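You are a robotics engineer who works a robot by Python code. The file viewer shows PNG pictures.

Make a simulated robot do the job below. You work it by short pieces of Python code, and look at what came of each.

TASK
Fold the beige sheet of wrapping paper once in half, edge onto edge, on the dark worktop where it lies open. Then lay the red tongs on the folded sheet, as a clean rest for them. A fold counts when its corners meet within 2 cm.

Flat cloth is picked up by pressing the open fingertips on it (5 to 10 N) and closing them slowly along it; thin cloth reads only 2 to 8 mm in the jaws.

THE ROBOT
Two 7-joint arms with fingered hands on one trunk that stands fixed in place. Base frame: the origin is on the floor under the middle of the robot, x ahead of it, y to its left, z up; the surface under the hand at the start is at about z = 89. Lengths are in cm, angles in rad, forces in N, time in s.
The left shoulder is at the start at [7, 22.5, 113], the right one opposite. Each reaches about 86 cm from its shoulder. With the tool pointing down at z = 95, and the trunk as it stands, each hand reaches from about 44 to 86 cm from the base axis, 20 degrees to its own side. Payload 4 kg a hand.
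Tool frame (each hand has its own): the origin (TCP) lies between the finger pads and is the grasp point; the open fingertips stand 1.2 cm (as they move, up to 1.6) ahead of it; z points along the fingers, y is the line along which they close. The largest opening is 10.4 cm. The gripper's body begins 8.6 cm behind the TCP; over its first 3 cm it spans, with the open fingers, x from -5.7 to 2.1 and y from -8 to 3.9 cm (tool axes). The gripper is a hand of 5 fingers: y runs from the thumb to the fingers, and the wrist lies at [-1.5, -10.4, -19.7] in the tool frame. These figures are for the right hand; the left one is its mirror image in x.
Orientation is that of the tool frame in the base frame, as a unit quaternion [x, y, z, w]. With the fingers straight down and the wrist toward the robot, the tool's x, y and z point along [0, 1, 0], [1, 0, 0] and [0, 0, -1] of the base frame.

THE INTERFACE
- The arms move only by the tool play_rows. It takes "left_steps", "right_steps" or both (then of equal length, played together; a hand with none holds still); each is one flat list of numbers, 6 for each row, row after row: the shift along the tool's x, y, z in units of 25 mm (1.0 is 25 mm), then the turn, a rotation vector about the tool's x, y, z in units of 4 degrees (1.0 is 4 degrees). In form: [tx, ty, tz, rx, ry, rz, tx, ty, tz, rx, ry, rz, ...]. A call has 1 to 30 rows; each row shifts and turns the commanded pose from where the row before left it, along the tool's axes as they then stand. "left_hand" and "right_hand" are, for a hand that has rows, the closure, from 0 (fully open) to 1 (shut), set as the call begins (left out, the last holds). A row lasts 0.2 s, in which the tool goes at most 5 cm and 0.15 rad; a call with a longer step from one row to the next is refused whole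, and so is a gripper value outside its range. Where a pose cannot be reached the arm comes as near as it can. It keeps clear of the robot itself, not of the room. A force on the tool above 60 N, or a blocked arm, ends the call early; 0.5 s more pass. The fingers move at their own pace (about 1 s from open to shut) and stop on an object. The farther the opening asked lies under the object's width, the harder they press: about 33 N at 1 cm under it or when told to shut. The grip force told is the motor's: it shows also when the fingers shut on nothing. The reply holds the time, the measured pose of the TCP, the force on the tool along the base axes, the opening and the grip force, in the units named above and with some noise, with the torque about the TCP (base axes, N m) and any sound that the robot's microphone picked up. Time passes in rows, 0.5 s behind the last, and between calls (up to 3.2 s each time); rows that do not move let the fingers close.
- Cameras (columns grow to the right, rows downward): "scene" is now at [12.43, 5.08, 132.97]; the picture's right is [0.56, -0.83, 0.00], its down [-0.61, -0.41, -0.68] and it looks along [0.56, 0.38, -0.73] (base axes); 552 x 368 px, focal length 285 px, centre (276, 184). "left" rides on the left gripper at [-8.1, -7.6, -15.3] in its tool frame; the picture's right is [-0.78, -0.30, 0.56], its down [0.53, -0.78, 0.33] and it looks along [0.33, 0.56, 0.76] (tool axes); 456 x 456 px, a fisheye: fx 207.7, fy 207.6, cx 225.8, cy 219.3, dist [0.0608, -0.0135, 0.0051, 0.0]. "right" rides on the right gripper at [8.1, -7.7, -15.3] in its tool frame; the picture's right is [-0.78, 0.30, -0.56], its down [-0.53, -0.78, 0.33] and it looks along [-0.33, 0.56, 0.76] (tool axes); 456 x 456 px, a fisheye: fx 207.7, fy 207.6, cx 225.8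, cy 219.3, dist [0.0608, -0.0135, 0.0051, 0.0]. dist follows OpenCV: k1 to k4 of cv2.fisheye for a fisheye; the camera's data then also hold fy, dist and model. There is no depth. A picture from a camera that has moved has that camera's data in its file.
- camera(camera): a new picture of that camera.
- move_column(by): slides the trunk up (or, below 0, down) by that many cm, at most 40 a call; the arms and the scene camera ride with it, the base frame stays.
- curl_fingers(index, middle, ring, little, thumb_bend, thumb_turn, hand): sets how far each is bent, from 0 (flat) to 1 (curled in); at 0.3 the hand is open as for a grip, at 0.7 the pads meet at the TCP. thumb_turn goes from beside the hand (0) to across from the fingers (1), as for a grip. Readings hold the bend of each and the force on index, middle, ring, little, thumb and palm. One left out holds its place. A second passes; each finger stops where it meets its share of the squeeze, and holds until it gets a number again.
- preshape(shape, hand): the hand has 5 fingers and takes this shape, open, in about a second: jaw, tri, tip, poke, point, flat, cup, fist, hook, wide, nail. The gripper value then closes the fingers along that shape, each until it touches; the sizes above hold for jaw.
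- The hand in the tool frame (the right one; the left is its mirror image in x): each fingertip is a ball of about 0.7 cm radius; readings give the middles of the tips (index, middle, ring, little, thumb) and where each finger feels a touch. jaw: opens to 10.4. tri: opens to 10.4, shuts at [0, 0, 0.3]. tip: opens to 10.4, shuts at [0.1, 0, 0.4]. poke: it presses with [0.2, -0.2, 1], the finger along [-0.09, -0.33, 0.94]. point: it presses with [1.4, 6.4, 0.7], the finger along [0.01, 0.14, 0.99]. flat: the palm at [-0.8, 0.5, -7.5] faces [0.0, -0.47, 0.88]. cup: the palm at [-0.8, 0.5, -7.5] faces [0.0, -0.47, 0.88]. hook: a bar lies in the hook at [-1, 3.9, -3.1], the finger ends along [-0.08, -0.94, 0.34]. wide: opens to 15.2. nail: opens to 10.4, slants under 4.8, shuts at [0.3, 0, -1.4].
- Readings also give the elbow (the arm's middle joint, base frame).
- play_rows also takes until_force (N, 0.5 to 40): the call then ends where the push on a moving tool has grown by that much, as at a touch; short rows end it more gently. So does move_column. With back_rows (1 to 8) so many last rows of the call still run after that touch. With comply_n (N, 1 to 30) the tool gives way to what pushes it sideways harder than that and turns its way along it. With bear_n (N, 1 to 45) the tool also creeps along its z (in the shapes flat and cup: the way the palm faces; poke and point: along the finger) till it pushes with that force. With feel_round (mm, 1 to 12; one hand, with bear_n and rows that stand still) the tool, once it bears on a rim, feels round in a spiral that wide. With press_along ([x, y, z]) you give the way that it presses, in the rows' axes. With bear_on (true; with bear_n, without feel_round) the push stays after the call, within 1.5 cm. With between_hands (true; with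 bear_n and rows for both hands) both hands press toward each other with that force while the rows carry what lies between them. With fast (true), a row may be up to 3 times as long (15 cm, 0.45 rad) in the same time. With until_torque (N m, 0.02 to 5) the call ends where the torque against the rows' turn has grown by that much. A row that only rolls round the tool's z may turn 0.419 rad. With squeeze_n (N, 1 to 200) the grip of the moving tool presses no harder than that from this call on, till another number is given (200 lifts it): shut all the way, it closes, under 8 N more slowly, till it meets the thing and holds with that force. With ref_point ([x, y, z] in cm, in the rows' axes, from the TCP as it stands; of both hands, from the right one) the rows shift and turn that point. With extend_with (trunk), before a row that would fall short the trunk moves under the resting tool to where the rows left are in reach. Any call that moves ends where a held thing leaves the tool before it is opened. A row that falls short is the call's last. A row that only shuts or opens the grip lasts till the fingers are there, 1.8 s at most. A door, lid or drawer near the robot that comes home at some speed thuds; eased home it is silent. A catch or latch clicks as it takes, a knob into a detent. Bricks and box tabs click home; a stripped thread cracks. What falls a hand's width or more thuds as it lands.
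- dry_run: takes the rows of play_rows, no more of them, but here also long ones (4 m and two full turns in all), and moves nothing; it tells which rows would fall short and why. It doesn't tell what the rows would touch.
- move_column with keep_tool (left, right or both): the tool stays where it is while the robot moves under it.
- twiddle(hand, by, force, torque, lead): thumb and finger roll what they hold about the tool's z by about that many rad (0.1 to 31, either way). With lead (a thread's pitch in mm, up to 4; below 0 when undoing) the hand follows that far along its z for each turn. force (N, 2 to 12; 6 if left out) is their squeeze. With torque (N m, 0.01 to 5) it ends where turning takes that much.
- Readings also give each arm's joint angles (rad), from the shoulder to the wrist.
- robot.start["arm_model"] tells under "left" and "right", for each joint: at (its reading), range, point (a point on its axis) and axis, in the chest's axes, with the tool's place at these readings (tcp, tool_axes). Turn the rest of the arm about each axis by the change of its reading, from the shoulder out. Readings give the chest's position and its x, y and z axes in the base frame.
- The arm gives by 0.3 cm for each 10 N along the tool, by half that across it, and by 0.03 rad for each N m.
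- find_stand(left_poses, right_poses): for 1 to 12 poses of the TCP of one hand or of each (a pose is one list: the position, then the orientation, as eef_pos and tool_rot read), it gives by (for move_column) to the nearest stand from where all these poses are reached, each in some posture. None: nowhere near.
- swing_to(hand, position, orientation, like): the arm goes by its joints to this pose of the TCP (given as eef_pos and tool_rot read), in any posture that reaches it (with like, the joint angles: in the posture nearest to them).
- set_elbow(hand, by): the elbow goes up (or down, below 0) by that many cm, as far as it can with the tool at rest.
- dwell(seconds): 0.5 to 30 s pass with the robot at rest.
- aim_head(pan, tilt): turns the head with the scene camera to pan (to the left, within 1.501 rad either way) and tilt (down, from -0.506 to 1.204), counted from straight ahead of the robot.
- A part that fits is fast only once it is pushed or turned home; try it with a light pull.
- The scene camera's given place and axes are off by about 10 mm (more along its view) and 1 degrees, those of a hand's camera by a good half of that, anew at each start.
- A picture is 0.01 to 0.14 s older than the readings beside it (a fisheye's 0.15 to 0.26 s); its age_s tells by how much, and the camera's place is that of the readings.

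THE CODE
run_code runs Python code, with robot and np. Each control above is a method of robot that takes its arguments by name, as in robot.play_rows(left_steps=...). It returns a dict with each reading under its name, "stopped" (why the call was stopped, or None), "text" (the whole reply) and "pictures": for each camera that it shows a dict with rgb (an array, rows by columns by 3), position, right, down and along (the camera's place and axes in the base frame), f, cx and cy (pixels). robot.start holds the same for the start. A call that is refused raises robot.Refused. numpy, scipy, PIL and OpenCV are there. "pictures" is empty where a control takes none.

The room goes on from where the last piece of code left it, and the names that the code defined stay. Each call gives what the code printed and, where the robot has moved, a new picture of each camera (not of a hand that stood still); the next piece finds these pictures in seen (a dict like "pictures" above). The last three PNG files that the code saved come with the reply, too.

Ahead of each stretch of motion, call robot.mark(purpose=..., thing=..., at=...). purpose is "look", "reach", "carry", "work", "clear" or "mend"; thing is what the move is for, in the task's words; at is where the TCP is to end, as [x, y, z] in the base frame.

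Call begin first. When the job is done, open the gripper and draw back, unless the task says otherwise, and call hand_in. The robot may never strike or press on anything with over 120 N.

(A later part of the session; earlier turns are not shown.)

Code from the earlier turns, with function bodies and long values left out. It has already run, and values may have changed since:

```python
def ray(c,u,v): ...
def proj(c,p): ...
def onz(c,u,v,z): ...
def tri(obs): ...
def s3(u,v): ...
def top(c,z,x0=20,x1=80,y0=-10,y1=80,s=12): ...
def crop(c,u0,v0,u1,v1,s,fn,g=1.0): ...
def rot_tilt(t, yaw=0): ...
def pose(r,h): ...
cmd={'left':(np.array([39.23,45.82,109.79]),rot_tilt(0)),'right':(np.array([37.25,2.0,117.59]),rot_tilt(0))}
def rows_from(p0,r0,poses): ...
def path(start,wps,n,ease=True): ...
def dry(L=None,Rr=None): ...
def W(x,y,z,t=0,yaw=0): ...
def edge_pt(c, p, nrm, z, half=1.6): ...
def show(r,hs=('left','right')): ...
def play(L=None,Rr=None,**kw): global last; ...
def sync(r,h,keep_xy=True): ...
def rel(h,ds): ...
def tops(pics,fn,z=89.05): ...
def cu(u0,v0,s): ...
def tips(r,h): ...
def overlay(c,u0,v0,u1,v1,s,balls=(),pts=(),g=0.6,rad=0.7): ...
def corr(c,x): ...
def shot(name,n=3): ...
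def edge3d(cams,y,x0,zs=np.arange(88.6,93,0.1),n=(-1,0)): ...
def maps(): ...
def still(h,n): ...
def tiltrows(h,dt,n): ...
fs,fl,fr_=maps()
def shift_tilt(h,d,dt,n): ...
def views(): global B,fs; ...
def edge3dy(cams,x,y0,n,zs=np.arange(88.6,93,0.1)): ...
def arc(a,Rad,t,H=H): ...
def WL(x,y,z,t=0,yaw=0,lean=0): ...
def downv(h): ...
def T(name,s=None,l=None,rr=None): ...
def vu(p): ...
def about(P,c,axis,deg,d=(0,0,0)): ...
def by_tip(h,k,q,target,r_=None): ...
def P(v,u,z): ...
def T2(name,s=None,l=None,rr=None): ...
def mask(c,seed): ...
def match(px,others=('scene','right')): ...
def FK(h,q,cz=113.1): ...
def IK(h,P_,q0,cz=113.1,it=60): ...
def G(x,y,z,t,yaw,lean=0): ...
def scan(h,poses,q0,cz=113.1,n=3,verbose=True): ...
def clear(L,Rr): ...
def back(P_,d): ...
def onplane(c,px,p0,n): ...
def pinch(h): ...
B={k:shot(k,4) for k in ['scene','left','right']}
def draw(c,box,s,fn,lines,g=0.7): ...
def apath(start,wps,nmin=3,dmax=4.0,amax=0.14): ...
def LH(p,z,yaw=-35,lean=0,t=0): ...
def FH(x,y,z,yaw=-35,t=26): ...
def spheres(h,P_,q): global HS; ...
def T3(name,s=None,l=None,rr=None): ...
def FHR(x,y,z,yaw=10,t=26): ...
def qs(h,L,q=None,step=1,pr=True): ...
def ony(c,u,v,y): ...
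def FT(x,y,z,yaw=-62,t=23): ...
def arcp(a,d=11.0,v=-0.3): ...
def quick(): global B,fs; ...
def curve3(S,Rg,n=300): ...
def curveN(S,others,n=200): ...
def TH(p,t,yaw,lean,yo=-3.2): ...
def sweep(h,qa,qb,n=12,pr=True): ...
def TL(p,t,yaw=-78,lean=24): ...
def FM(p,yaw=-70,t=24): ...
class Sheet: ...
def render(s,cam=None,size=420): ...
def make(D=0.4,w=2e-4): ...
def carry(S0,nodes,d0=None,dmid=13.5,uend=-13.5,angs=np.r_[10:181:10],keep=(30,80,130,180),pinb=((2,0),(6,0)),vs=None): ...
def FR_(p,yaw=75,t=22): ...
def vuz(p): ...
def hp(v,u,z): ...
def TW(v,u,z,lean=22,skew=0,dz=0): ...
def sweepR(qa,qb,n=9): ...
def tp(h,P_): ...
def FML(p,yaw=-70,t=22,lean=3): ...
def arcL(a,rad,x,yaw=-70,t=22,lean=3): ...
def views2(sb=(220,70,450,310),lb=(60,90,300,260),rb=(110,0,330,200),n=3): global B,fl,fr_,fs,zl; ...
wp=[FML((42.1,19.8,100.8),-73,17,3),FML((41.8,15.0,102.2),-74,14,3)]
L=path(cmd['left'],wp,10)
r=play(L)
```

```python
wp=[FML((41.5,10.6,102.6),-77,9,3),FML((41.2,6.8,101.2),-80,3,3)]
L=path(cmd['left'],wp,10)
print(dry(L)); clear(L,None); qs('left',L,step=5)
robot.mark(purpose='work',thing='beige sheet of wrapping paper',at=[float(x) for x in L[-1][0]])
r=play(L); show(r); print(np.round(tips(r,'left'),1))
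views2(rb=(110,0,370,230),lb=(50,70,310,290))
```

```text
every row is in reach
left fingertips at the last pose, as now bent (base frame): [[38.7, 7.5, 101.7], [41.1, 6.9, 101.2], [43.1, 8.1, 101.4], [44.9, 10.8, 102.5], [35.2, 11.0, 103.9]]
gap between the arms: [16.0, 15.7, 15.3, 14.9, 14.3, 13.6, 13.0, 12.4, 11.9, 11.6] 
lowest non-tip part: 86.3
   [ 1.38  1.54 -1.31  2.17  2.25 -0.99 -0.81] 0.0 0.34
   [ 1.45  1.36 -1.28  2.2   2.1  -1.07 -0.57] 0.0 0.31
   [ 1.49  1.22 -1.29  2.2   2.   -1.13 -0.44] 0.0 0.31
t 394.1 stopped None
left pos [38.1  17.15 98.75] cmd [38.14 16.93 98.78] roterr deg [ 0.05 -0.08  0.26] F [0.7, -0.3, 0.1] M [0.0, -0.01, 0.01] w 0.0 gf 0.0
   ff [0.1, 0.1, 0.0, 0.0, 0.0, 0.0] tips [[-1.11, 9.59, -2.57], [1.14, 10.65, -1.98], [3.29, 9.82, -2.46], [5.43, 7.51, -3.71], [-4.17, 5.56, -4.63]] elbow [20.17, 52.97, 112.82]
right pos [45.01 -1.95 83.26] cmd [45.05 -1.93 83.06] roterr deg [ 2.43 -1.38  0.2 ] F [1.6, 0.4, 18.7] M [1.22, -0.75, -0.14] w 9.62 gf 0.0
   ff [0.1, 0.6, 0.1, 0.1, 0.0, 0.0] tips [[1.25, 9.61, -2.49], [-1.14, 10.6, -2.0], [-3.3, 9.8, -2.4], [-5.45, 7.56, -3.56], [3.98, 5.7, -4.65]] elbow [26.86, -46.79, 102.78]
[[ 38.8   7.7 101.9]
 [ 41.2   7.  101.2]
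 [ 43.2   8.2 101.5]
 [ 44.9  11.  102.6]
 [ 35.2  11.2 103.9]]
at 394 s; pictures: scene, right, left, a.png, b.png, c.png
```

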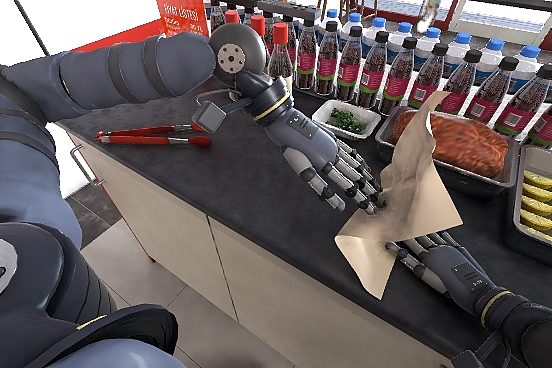

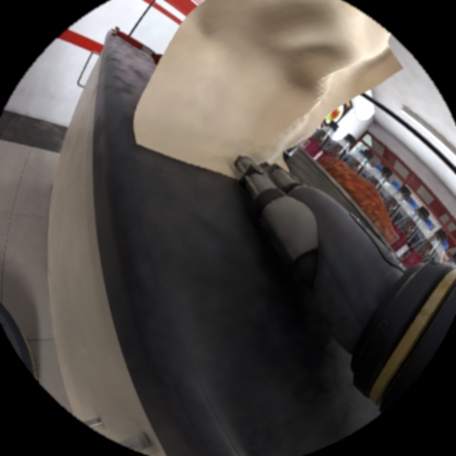

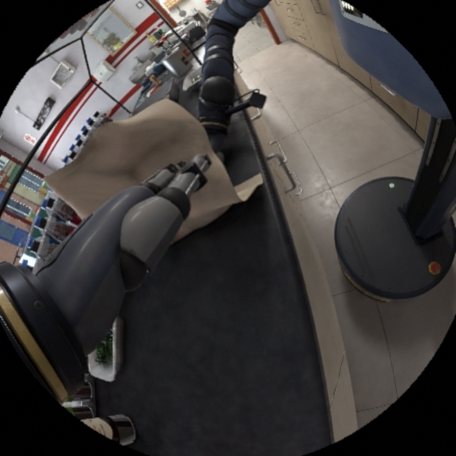

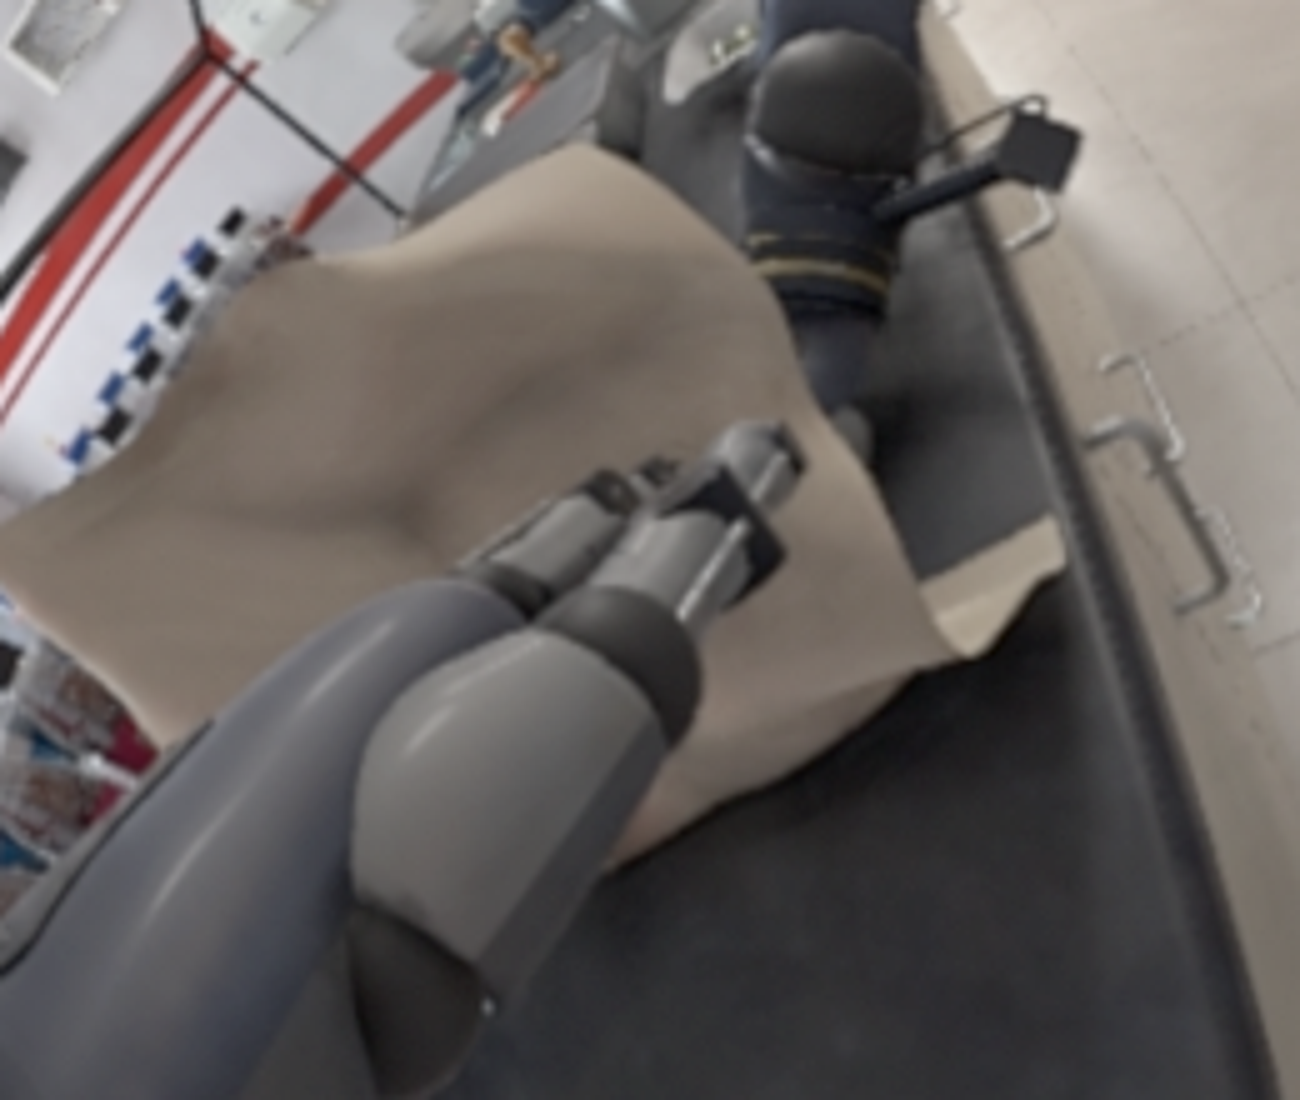

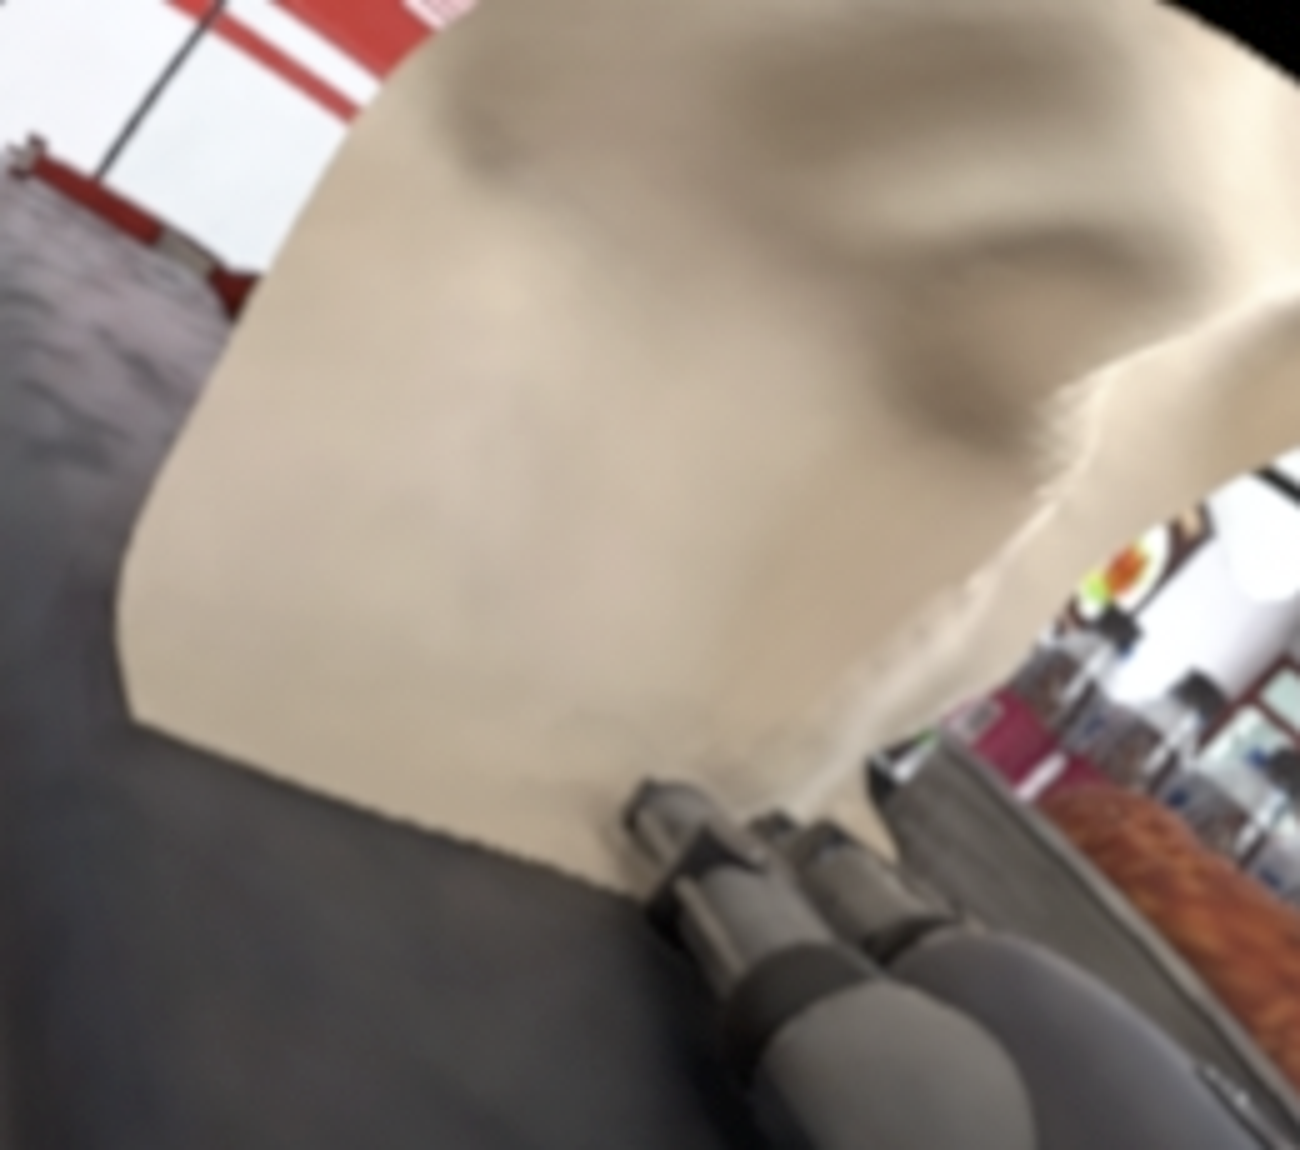

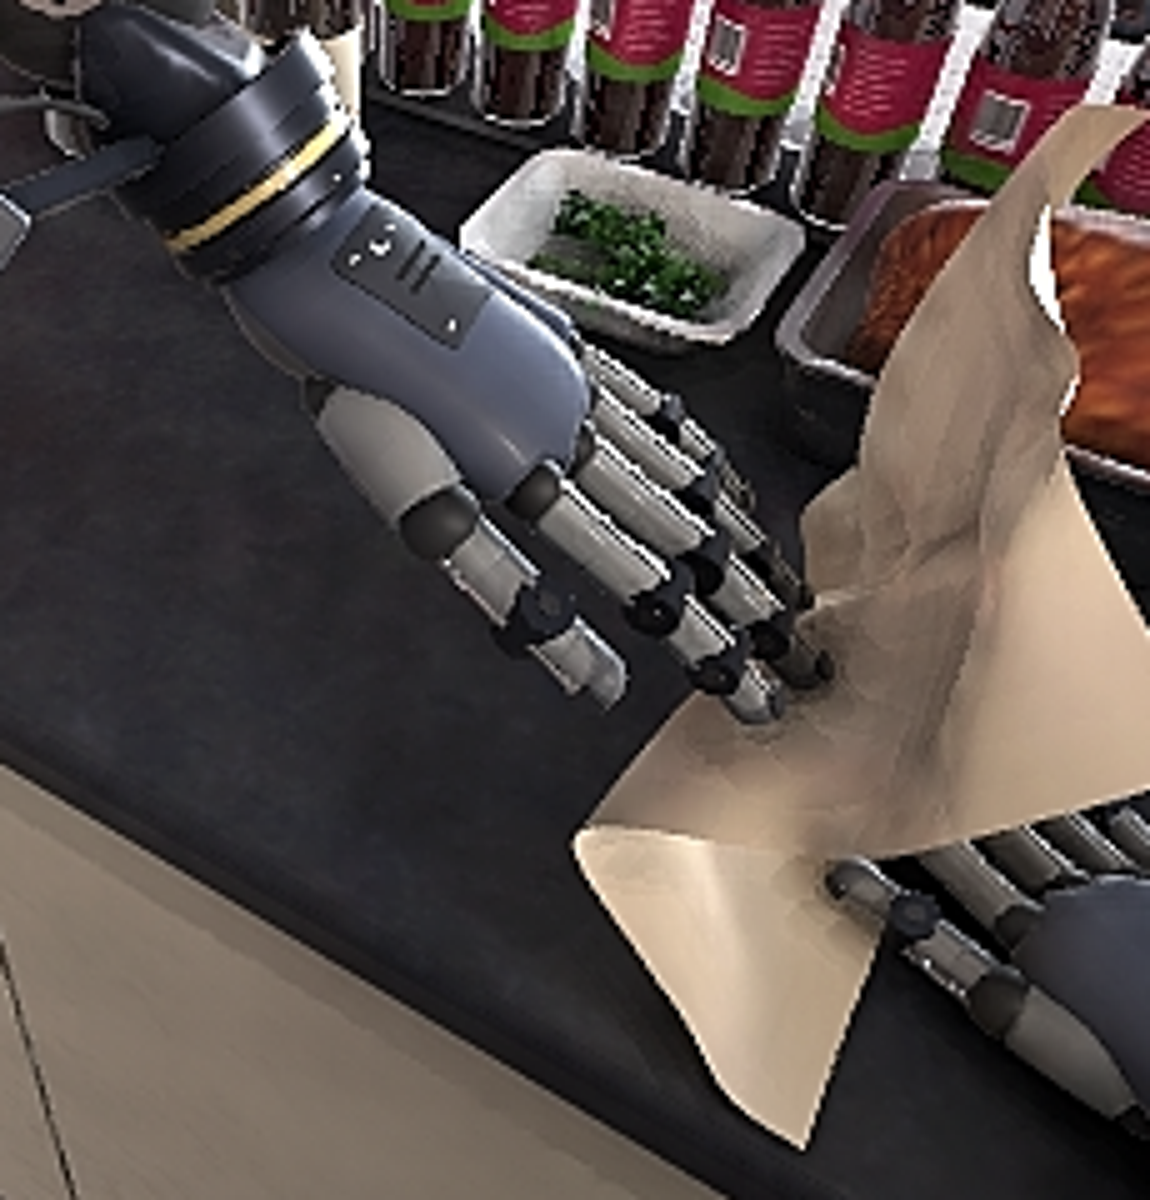

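```python
views2(sb=(300,80,500,310),rb=(110,0,420,230),lb=(30,70,290,270))
def curveN(S,others,n=300,zr=(88.5,113)):
    cur=[]
    for cam,f,Rg in others:
        Rg=np.array(Rg,float); tt=np.linspace(0,len(Rg)-1,n); cur.append((cam,np.array([f(*q) for q in np.stack([np.interp(tt,np.arange(len(Rg)),Rg[:,k]) for k in (0,1)],1)])))
    out=[]
    for s in S:
        best=None
        for z in np.arange(zr[0],zr[1],0.05):
            p=onz(B['scene'],*fs(*s),z); e=[np.linalg.norm(c-proj(cam,p),axis=1).min() for cam,c in cur]
            if best is None or np.sum(np.square(e))<best[0]: best=(np.sum(np.square(e)),p,e)
        out.append(best[1]); print(s,np.round(best[1],1),np.round(best[2],1))
    return np.array(out)
```

```text
at 394 s; pictures: a.png, b.png, c.png
```

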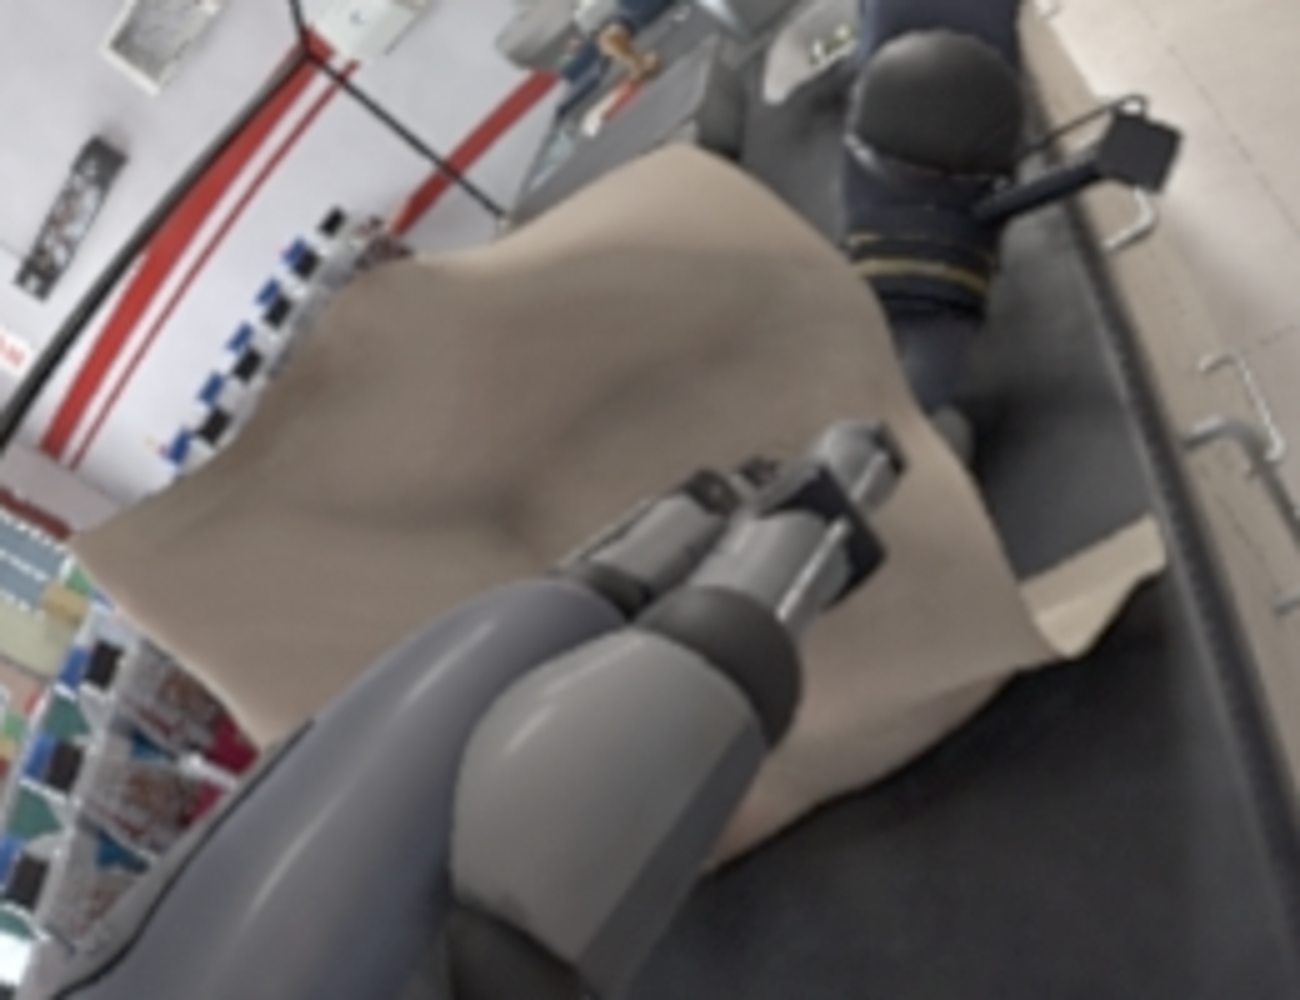

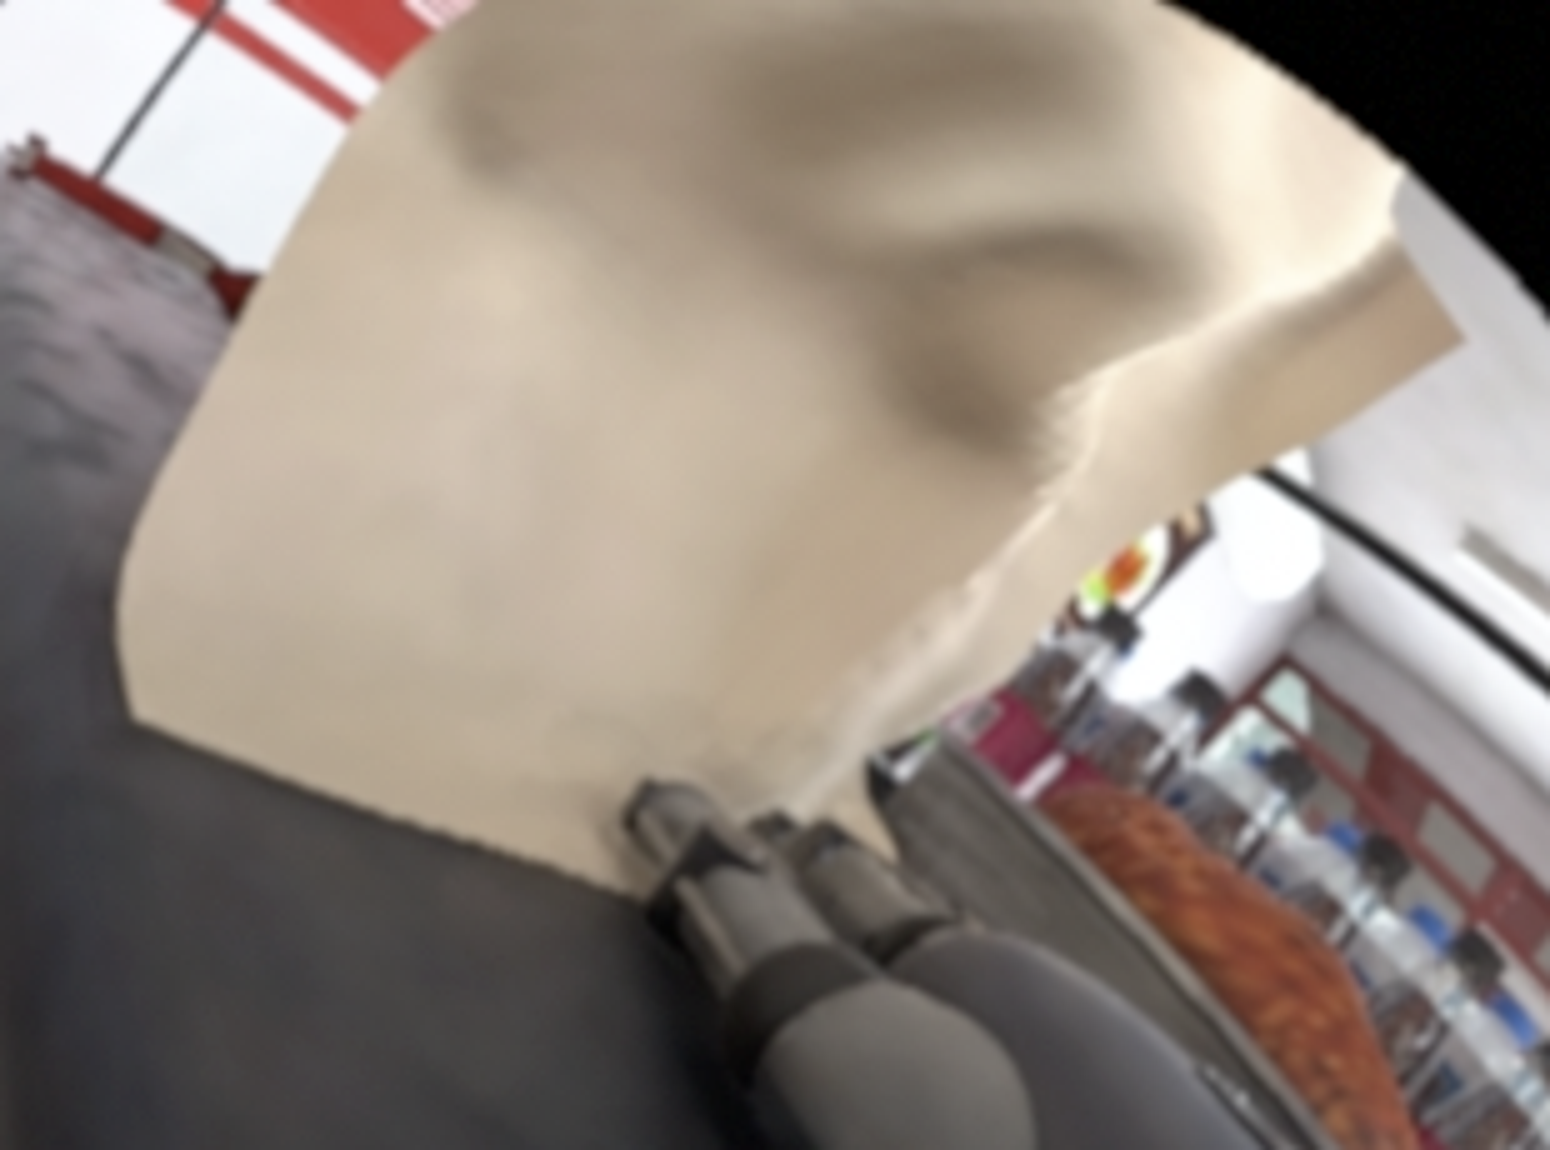

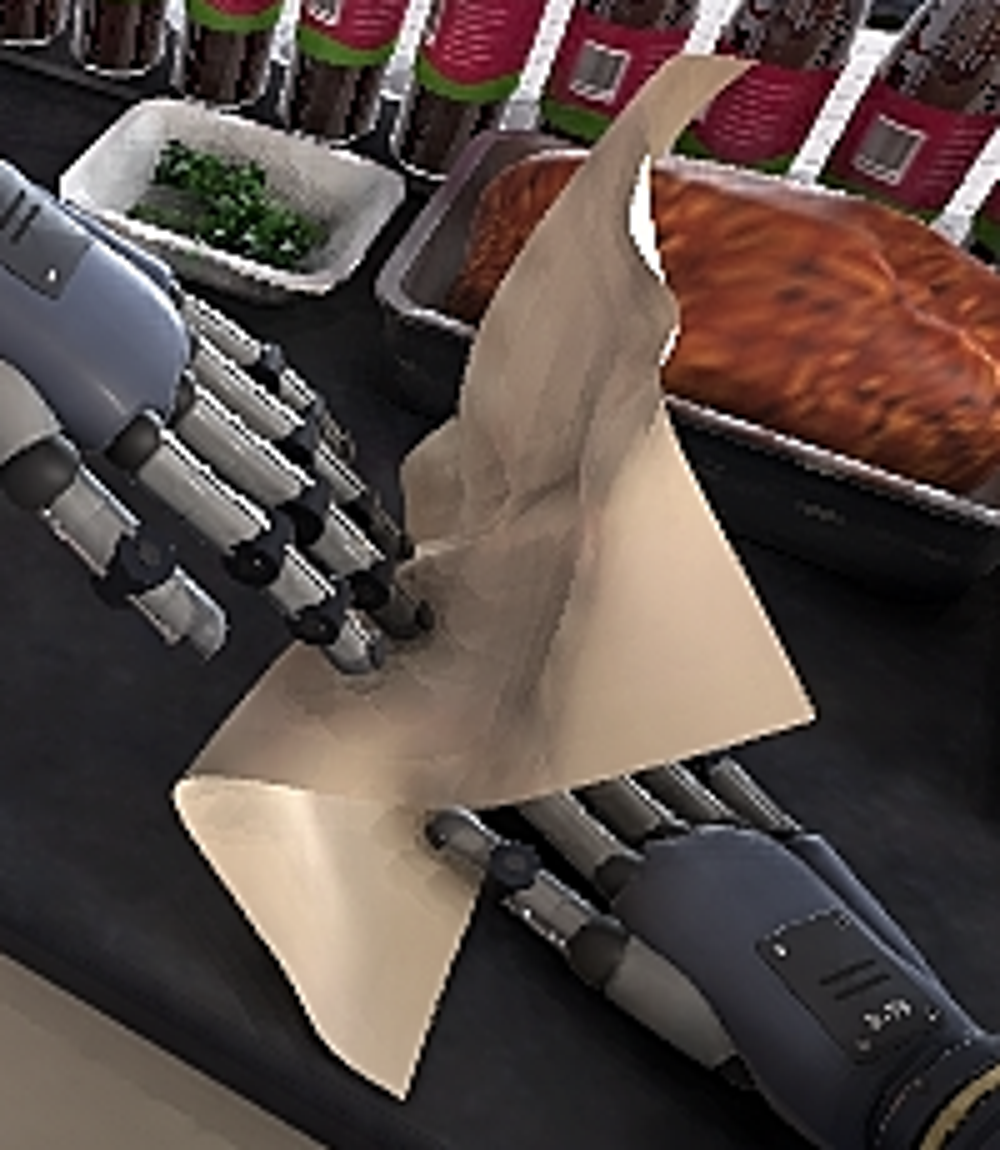

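```python
NLp=T3('NL',(815,718),(675,142),None)
NRp=T3('NR',(404,1100),(1150,515),(135,720))
FLp=T3('FL',(757,62),(70,545),(1465,342))
print('near edge')
near=curveN([(700,752),(560,792),(450,812),(320,792),(230,778),(176,795),(230,890),(320,1035)],[(B['left'],fl,[(675,142),(720,155),(800,215),(870,280),(915,400),(965,470),(1020,600),(1065,655),(1090,650),(1130,595),(1163,570),(1150,515)])])
print('left edge')
le=curveN([(760,600),(700,480),(662,395),(678,320),(640,250),(660,155),(700,110)],[(B['left'],fl,[(675,142),(600,180),(510,235),(450,262),(380,265),(320,315),(260,410),(190,475),(70,545)])])
print(np.round(tips(r,'left'),1)); print([np.round(np.linalg.norm(tips(r,'left')[1]-p),1) for p in [NLp,*le,FLp]])
```

```text
NL [ 38.8  -2.3 106.1] err 0.8
NR [34.3  1.  89.1] err 1.6
FL [ 55.5   4.9 112.5] err 1.2
near edge
(700, 752) [ 37.4  -0.6 105.2] [0.1]
(560, 792) [ 36.2   1.6 103.1] [0.3]
(450, 812) [ 36.2   3.6 100.5] [0.2]
(320, 792) [35.6  6.7 99.5] [0.2]
(230, 778) [35.5  9.  98.4] [0.2]
(176, 795) [35.4 10.4 96.4] [0.]
(230, 890) [35.   7.9 93.7] [0.]
(320, 1035) [34.4  3.9 89.7] [0.2]
left edge
(760, 600) [ 40.7  -0.4 107.2] [0.2]
(700, 480) [ 42.5   1.9 108.5] [0.1]
(662, 395) [ 43.1   3.5 110. ] [0.1]
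(678, 320) [ 45.8   3.8 110.3] [0.2]
(640, 250) [ 48.    5.3 110.5] [0.]
(660, 155) [ 51.2   5.9 111.4] [0.1]
(700, 110) [ 53.3   5.5 111.9] [0.4]
[[ 38.8   7.7 101.9]
 [ 41.2   7.  101.2]
 [ 43.2   8.2 101.5]
 [ 44.9  11.  102.6]
 [ 35.2  11.2 103.9]]
[np.float64(10.8), np.float64(9.5), np.float64(9.0), np.float64(9.7), np.float64(10.7), np.float64(11.6), np.float64(14.3), np.float64(16.2), np.float64(18.3)]
at 394 s; pictures: none, as the robot has not moved
```

```python
wp=[FML((41.0,9.2,98.6),-80,1,3),FML((40.8,11.2,94.6),-80,0,3)]
L=path(cmd['left'],wp,10)
print(dry(L)); clear(L,None); qs('left',L,step=5)
robot.mark(purpose='work',thing='beige sheet of wrapping paper',at=[float(x) for x in L[-1][0]])
r=play(L); show(r); print(np.round(tips(r,'left'),1))
views2(sb=(280,90,480,320),rb=(110,0,400,230),lb=(30,70,290,290))
```

```text
every row is in reach
left fingertips at the last pose, as now bent (base frame): [[38.3, 11.9, 95.1], [40.7, 11.2, 94.5], [42.7, 12.4, 94.8], [44.5, 15.1, 96.0], [34.8, 15.3, 97.5]]
gap between the arms: [11.4, 11.2, 11.0, 10.7, 10.4, 10.1, 9.9, 9.6, 9.5, 9.4] 
lowest non-tip part: 86.3
   [ 1.48  1.24 -1.32  2.2   1.99 -1.11 -0.46] 0.0 0.31
   [ 1.42  1.31 -1.35  2.2   1.96 -1.11 -0.57] 0.0 0.32
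   [ 1.37  1.34 -1.39  2.19  1.94 -1.07 -0.63] 0.0 0.32
t 396.5 stopped None
left pos [37.69 21.48 92.52] cmd [37.73 21.47 92.68] roterr deg [-0.29 -0.26 -0.01] F [-0.1, 0.9, 0.7] M [-0.13, -0.03, 0.05] w 0.0 gf 0.0
   ff [0.0, 0.1, 0.0, 0.0, 0.0, 0.0] tips [[-1.11, 9.59, -2.57], [1.14, 10.58, -1.89], [3.3, 9.74, -2.44], [5.43, 7.51, -3.71], [-4.17, 5.56, -4.63]] elbow [16.29, 54.17, 111.89]
right pos [45.21 -1.94 83.23] cmd [45.05 -1.93 83.06] roterr deg [ 2.51 -1.52  0.18] F [2.9, 0.5, 19.3] M [1.25, -0.67, -0.09] w 9.62 gf 0.1
   ff [0.1, 0.2, 0.0, 0.1, 0.1, 0.0] tips [[1.18, 9.57, -2.41], [-1.08, 10.64, -1.86], [-3.3, 9.8, -2.4], [-5.45, 7.56, -3.56], [4.17, 5.65, -4.71]] elbow [26.91, -46.65, 102.8]
[[38.4 11.9 95.2]
 [40.7 11.3 94.4]
 [42.7 12.5 94.9]
 [44.5 15.1 96. ]
 [34.8 15.3 97.4]]
at 398 s; pictures: scene, left, a.png, b.png, c.png
```

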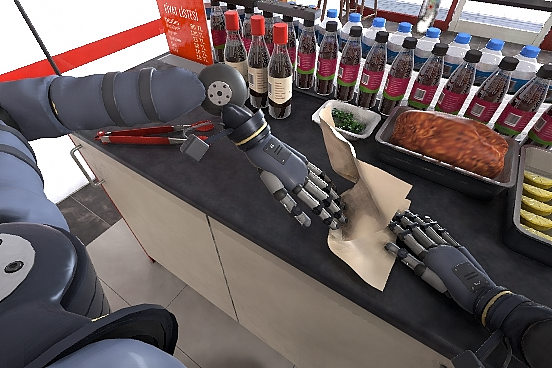

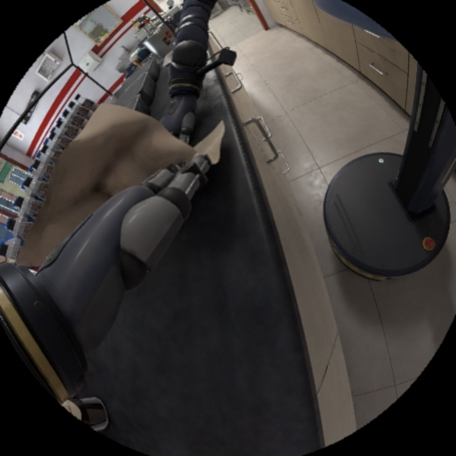

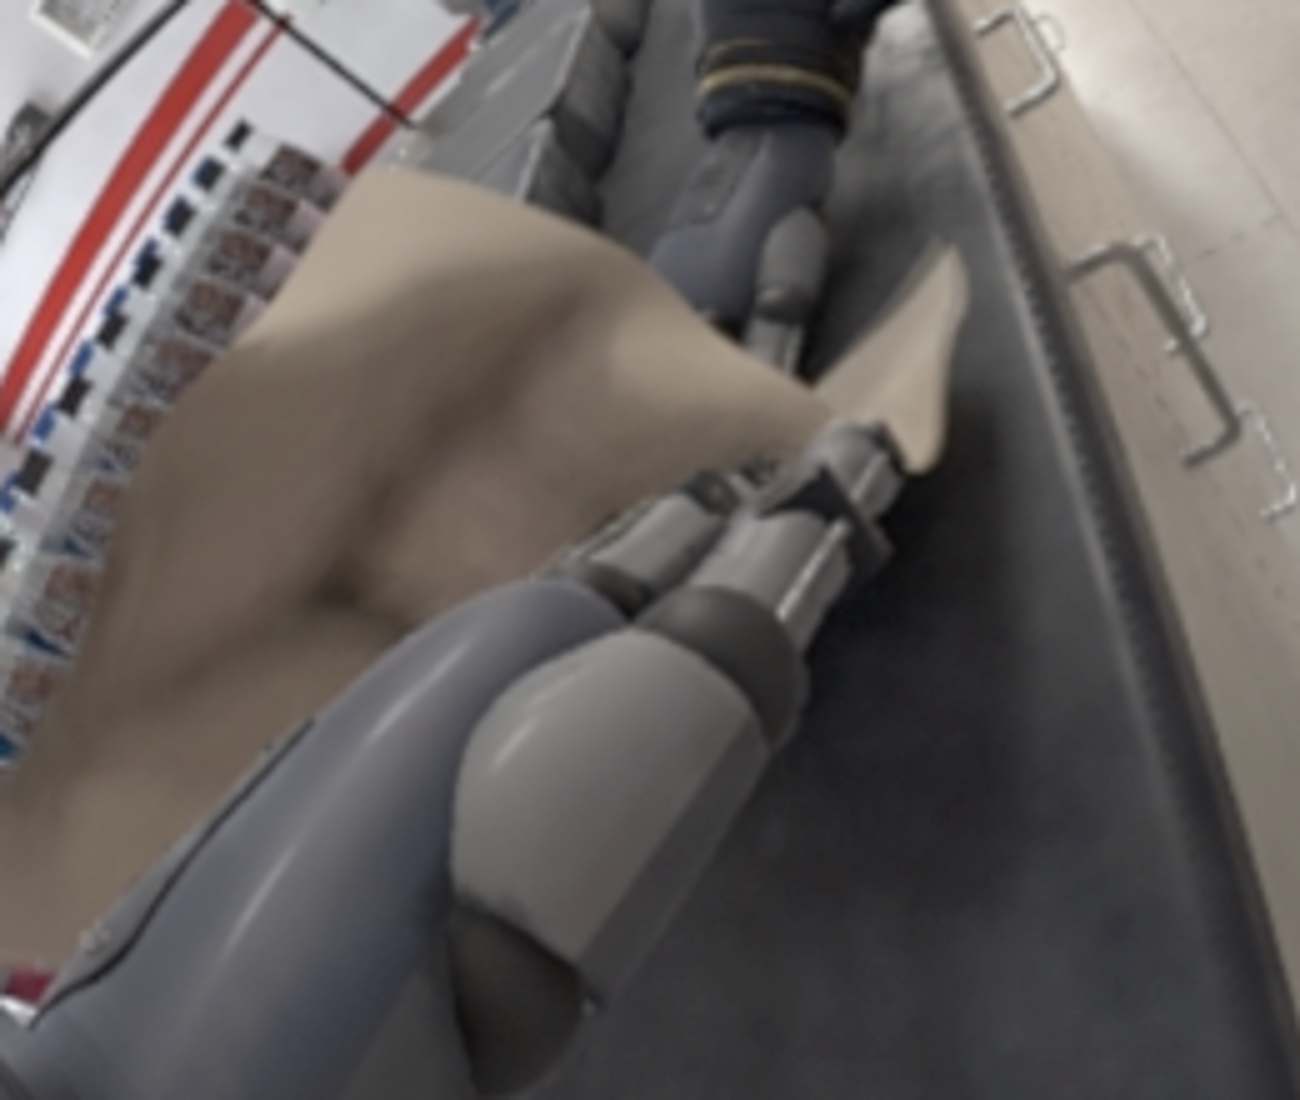

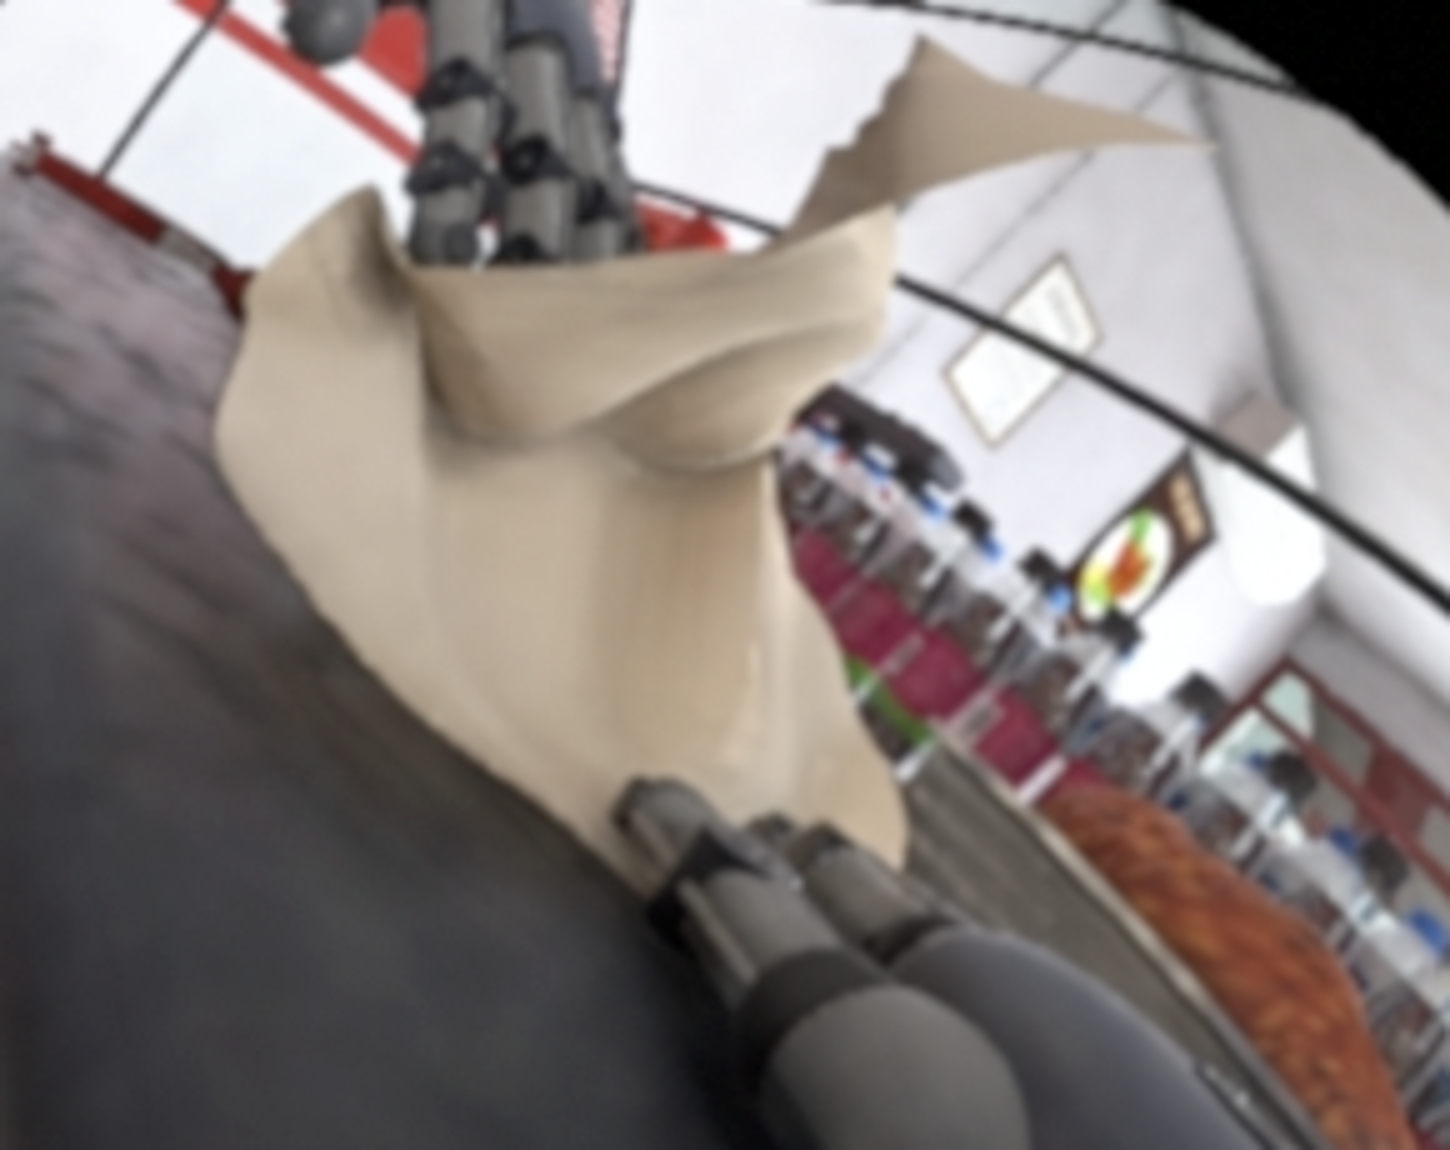

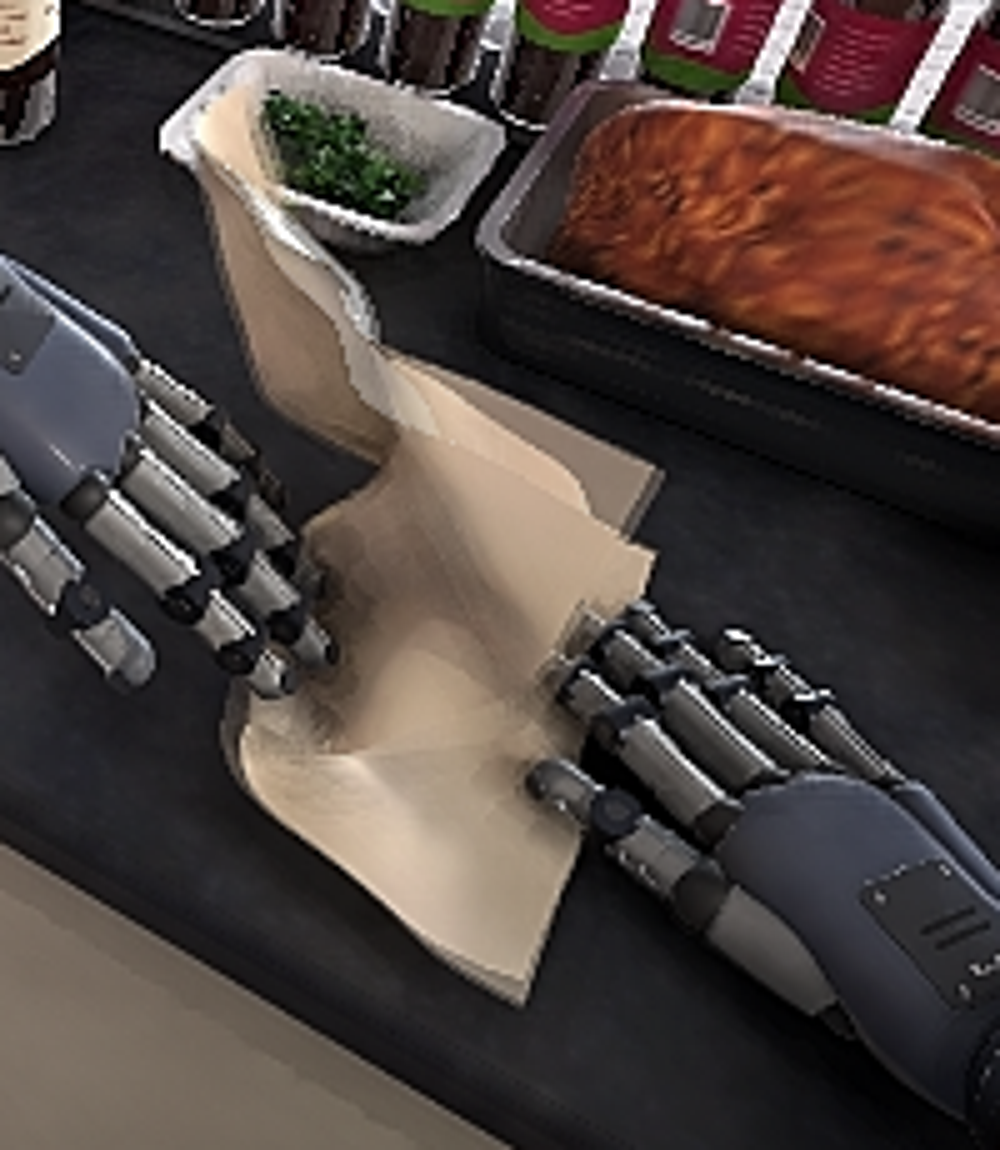

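```python
views2(sb=(280,90,480,320),rb=(110,0,400,230),lb=(0,70,260,300),n=1)
```

```text
at 398 s; pictures: a.png, b.png, c.png
```

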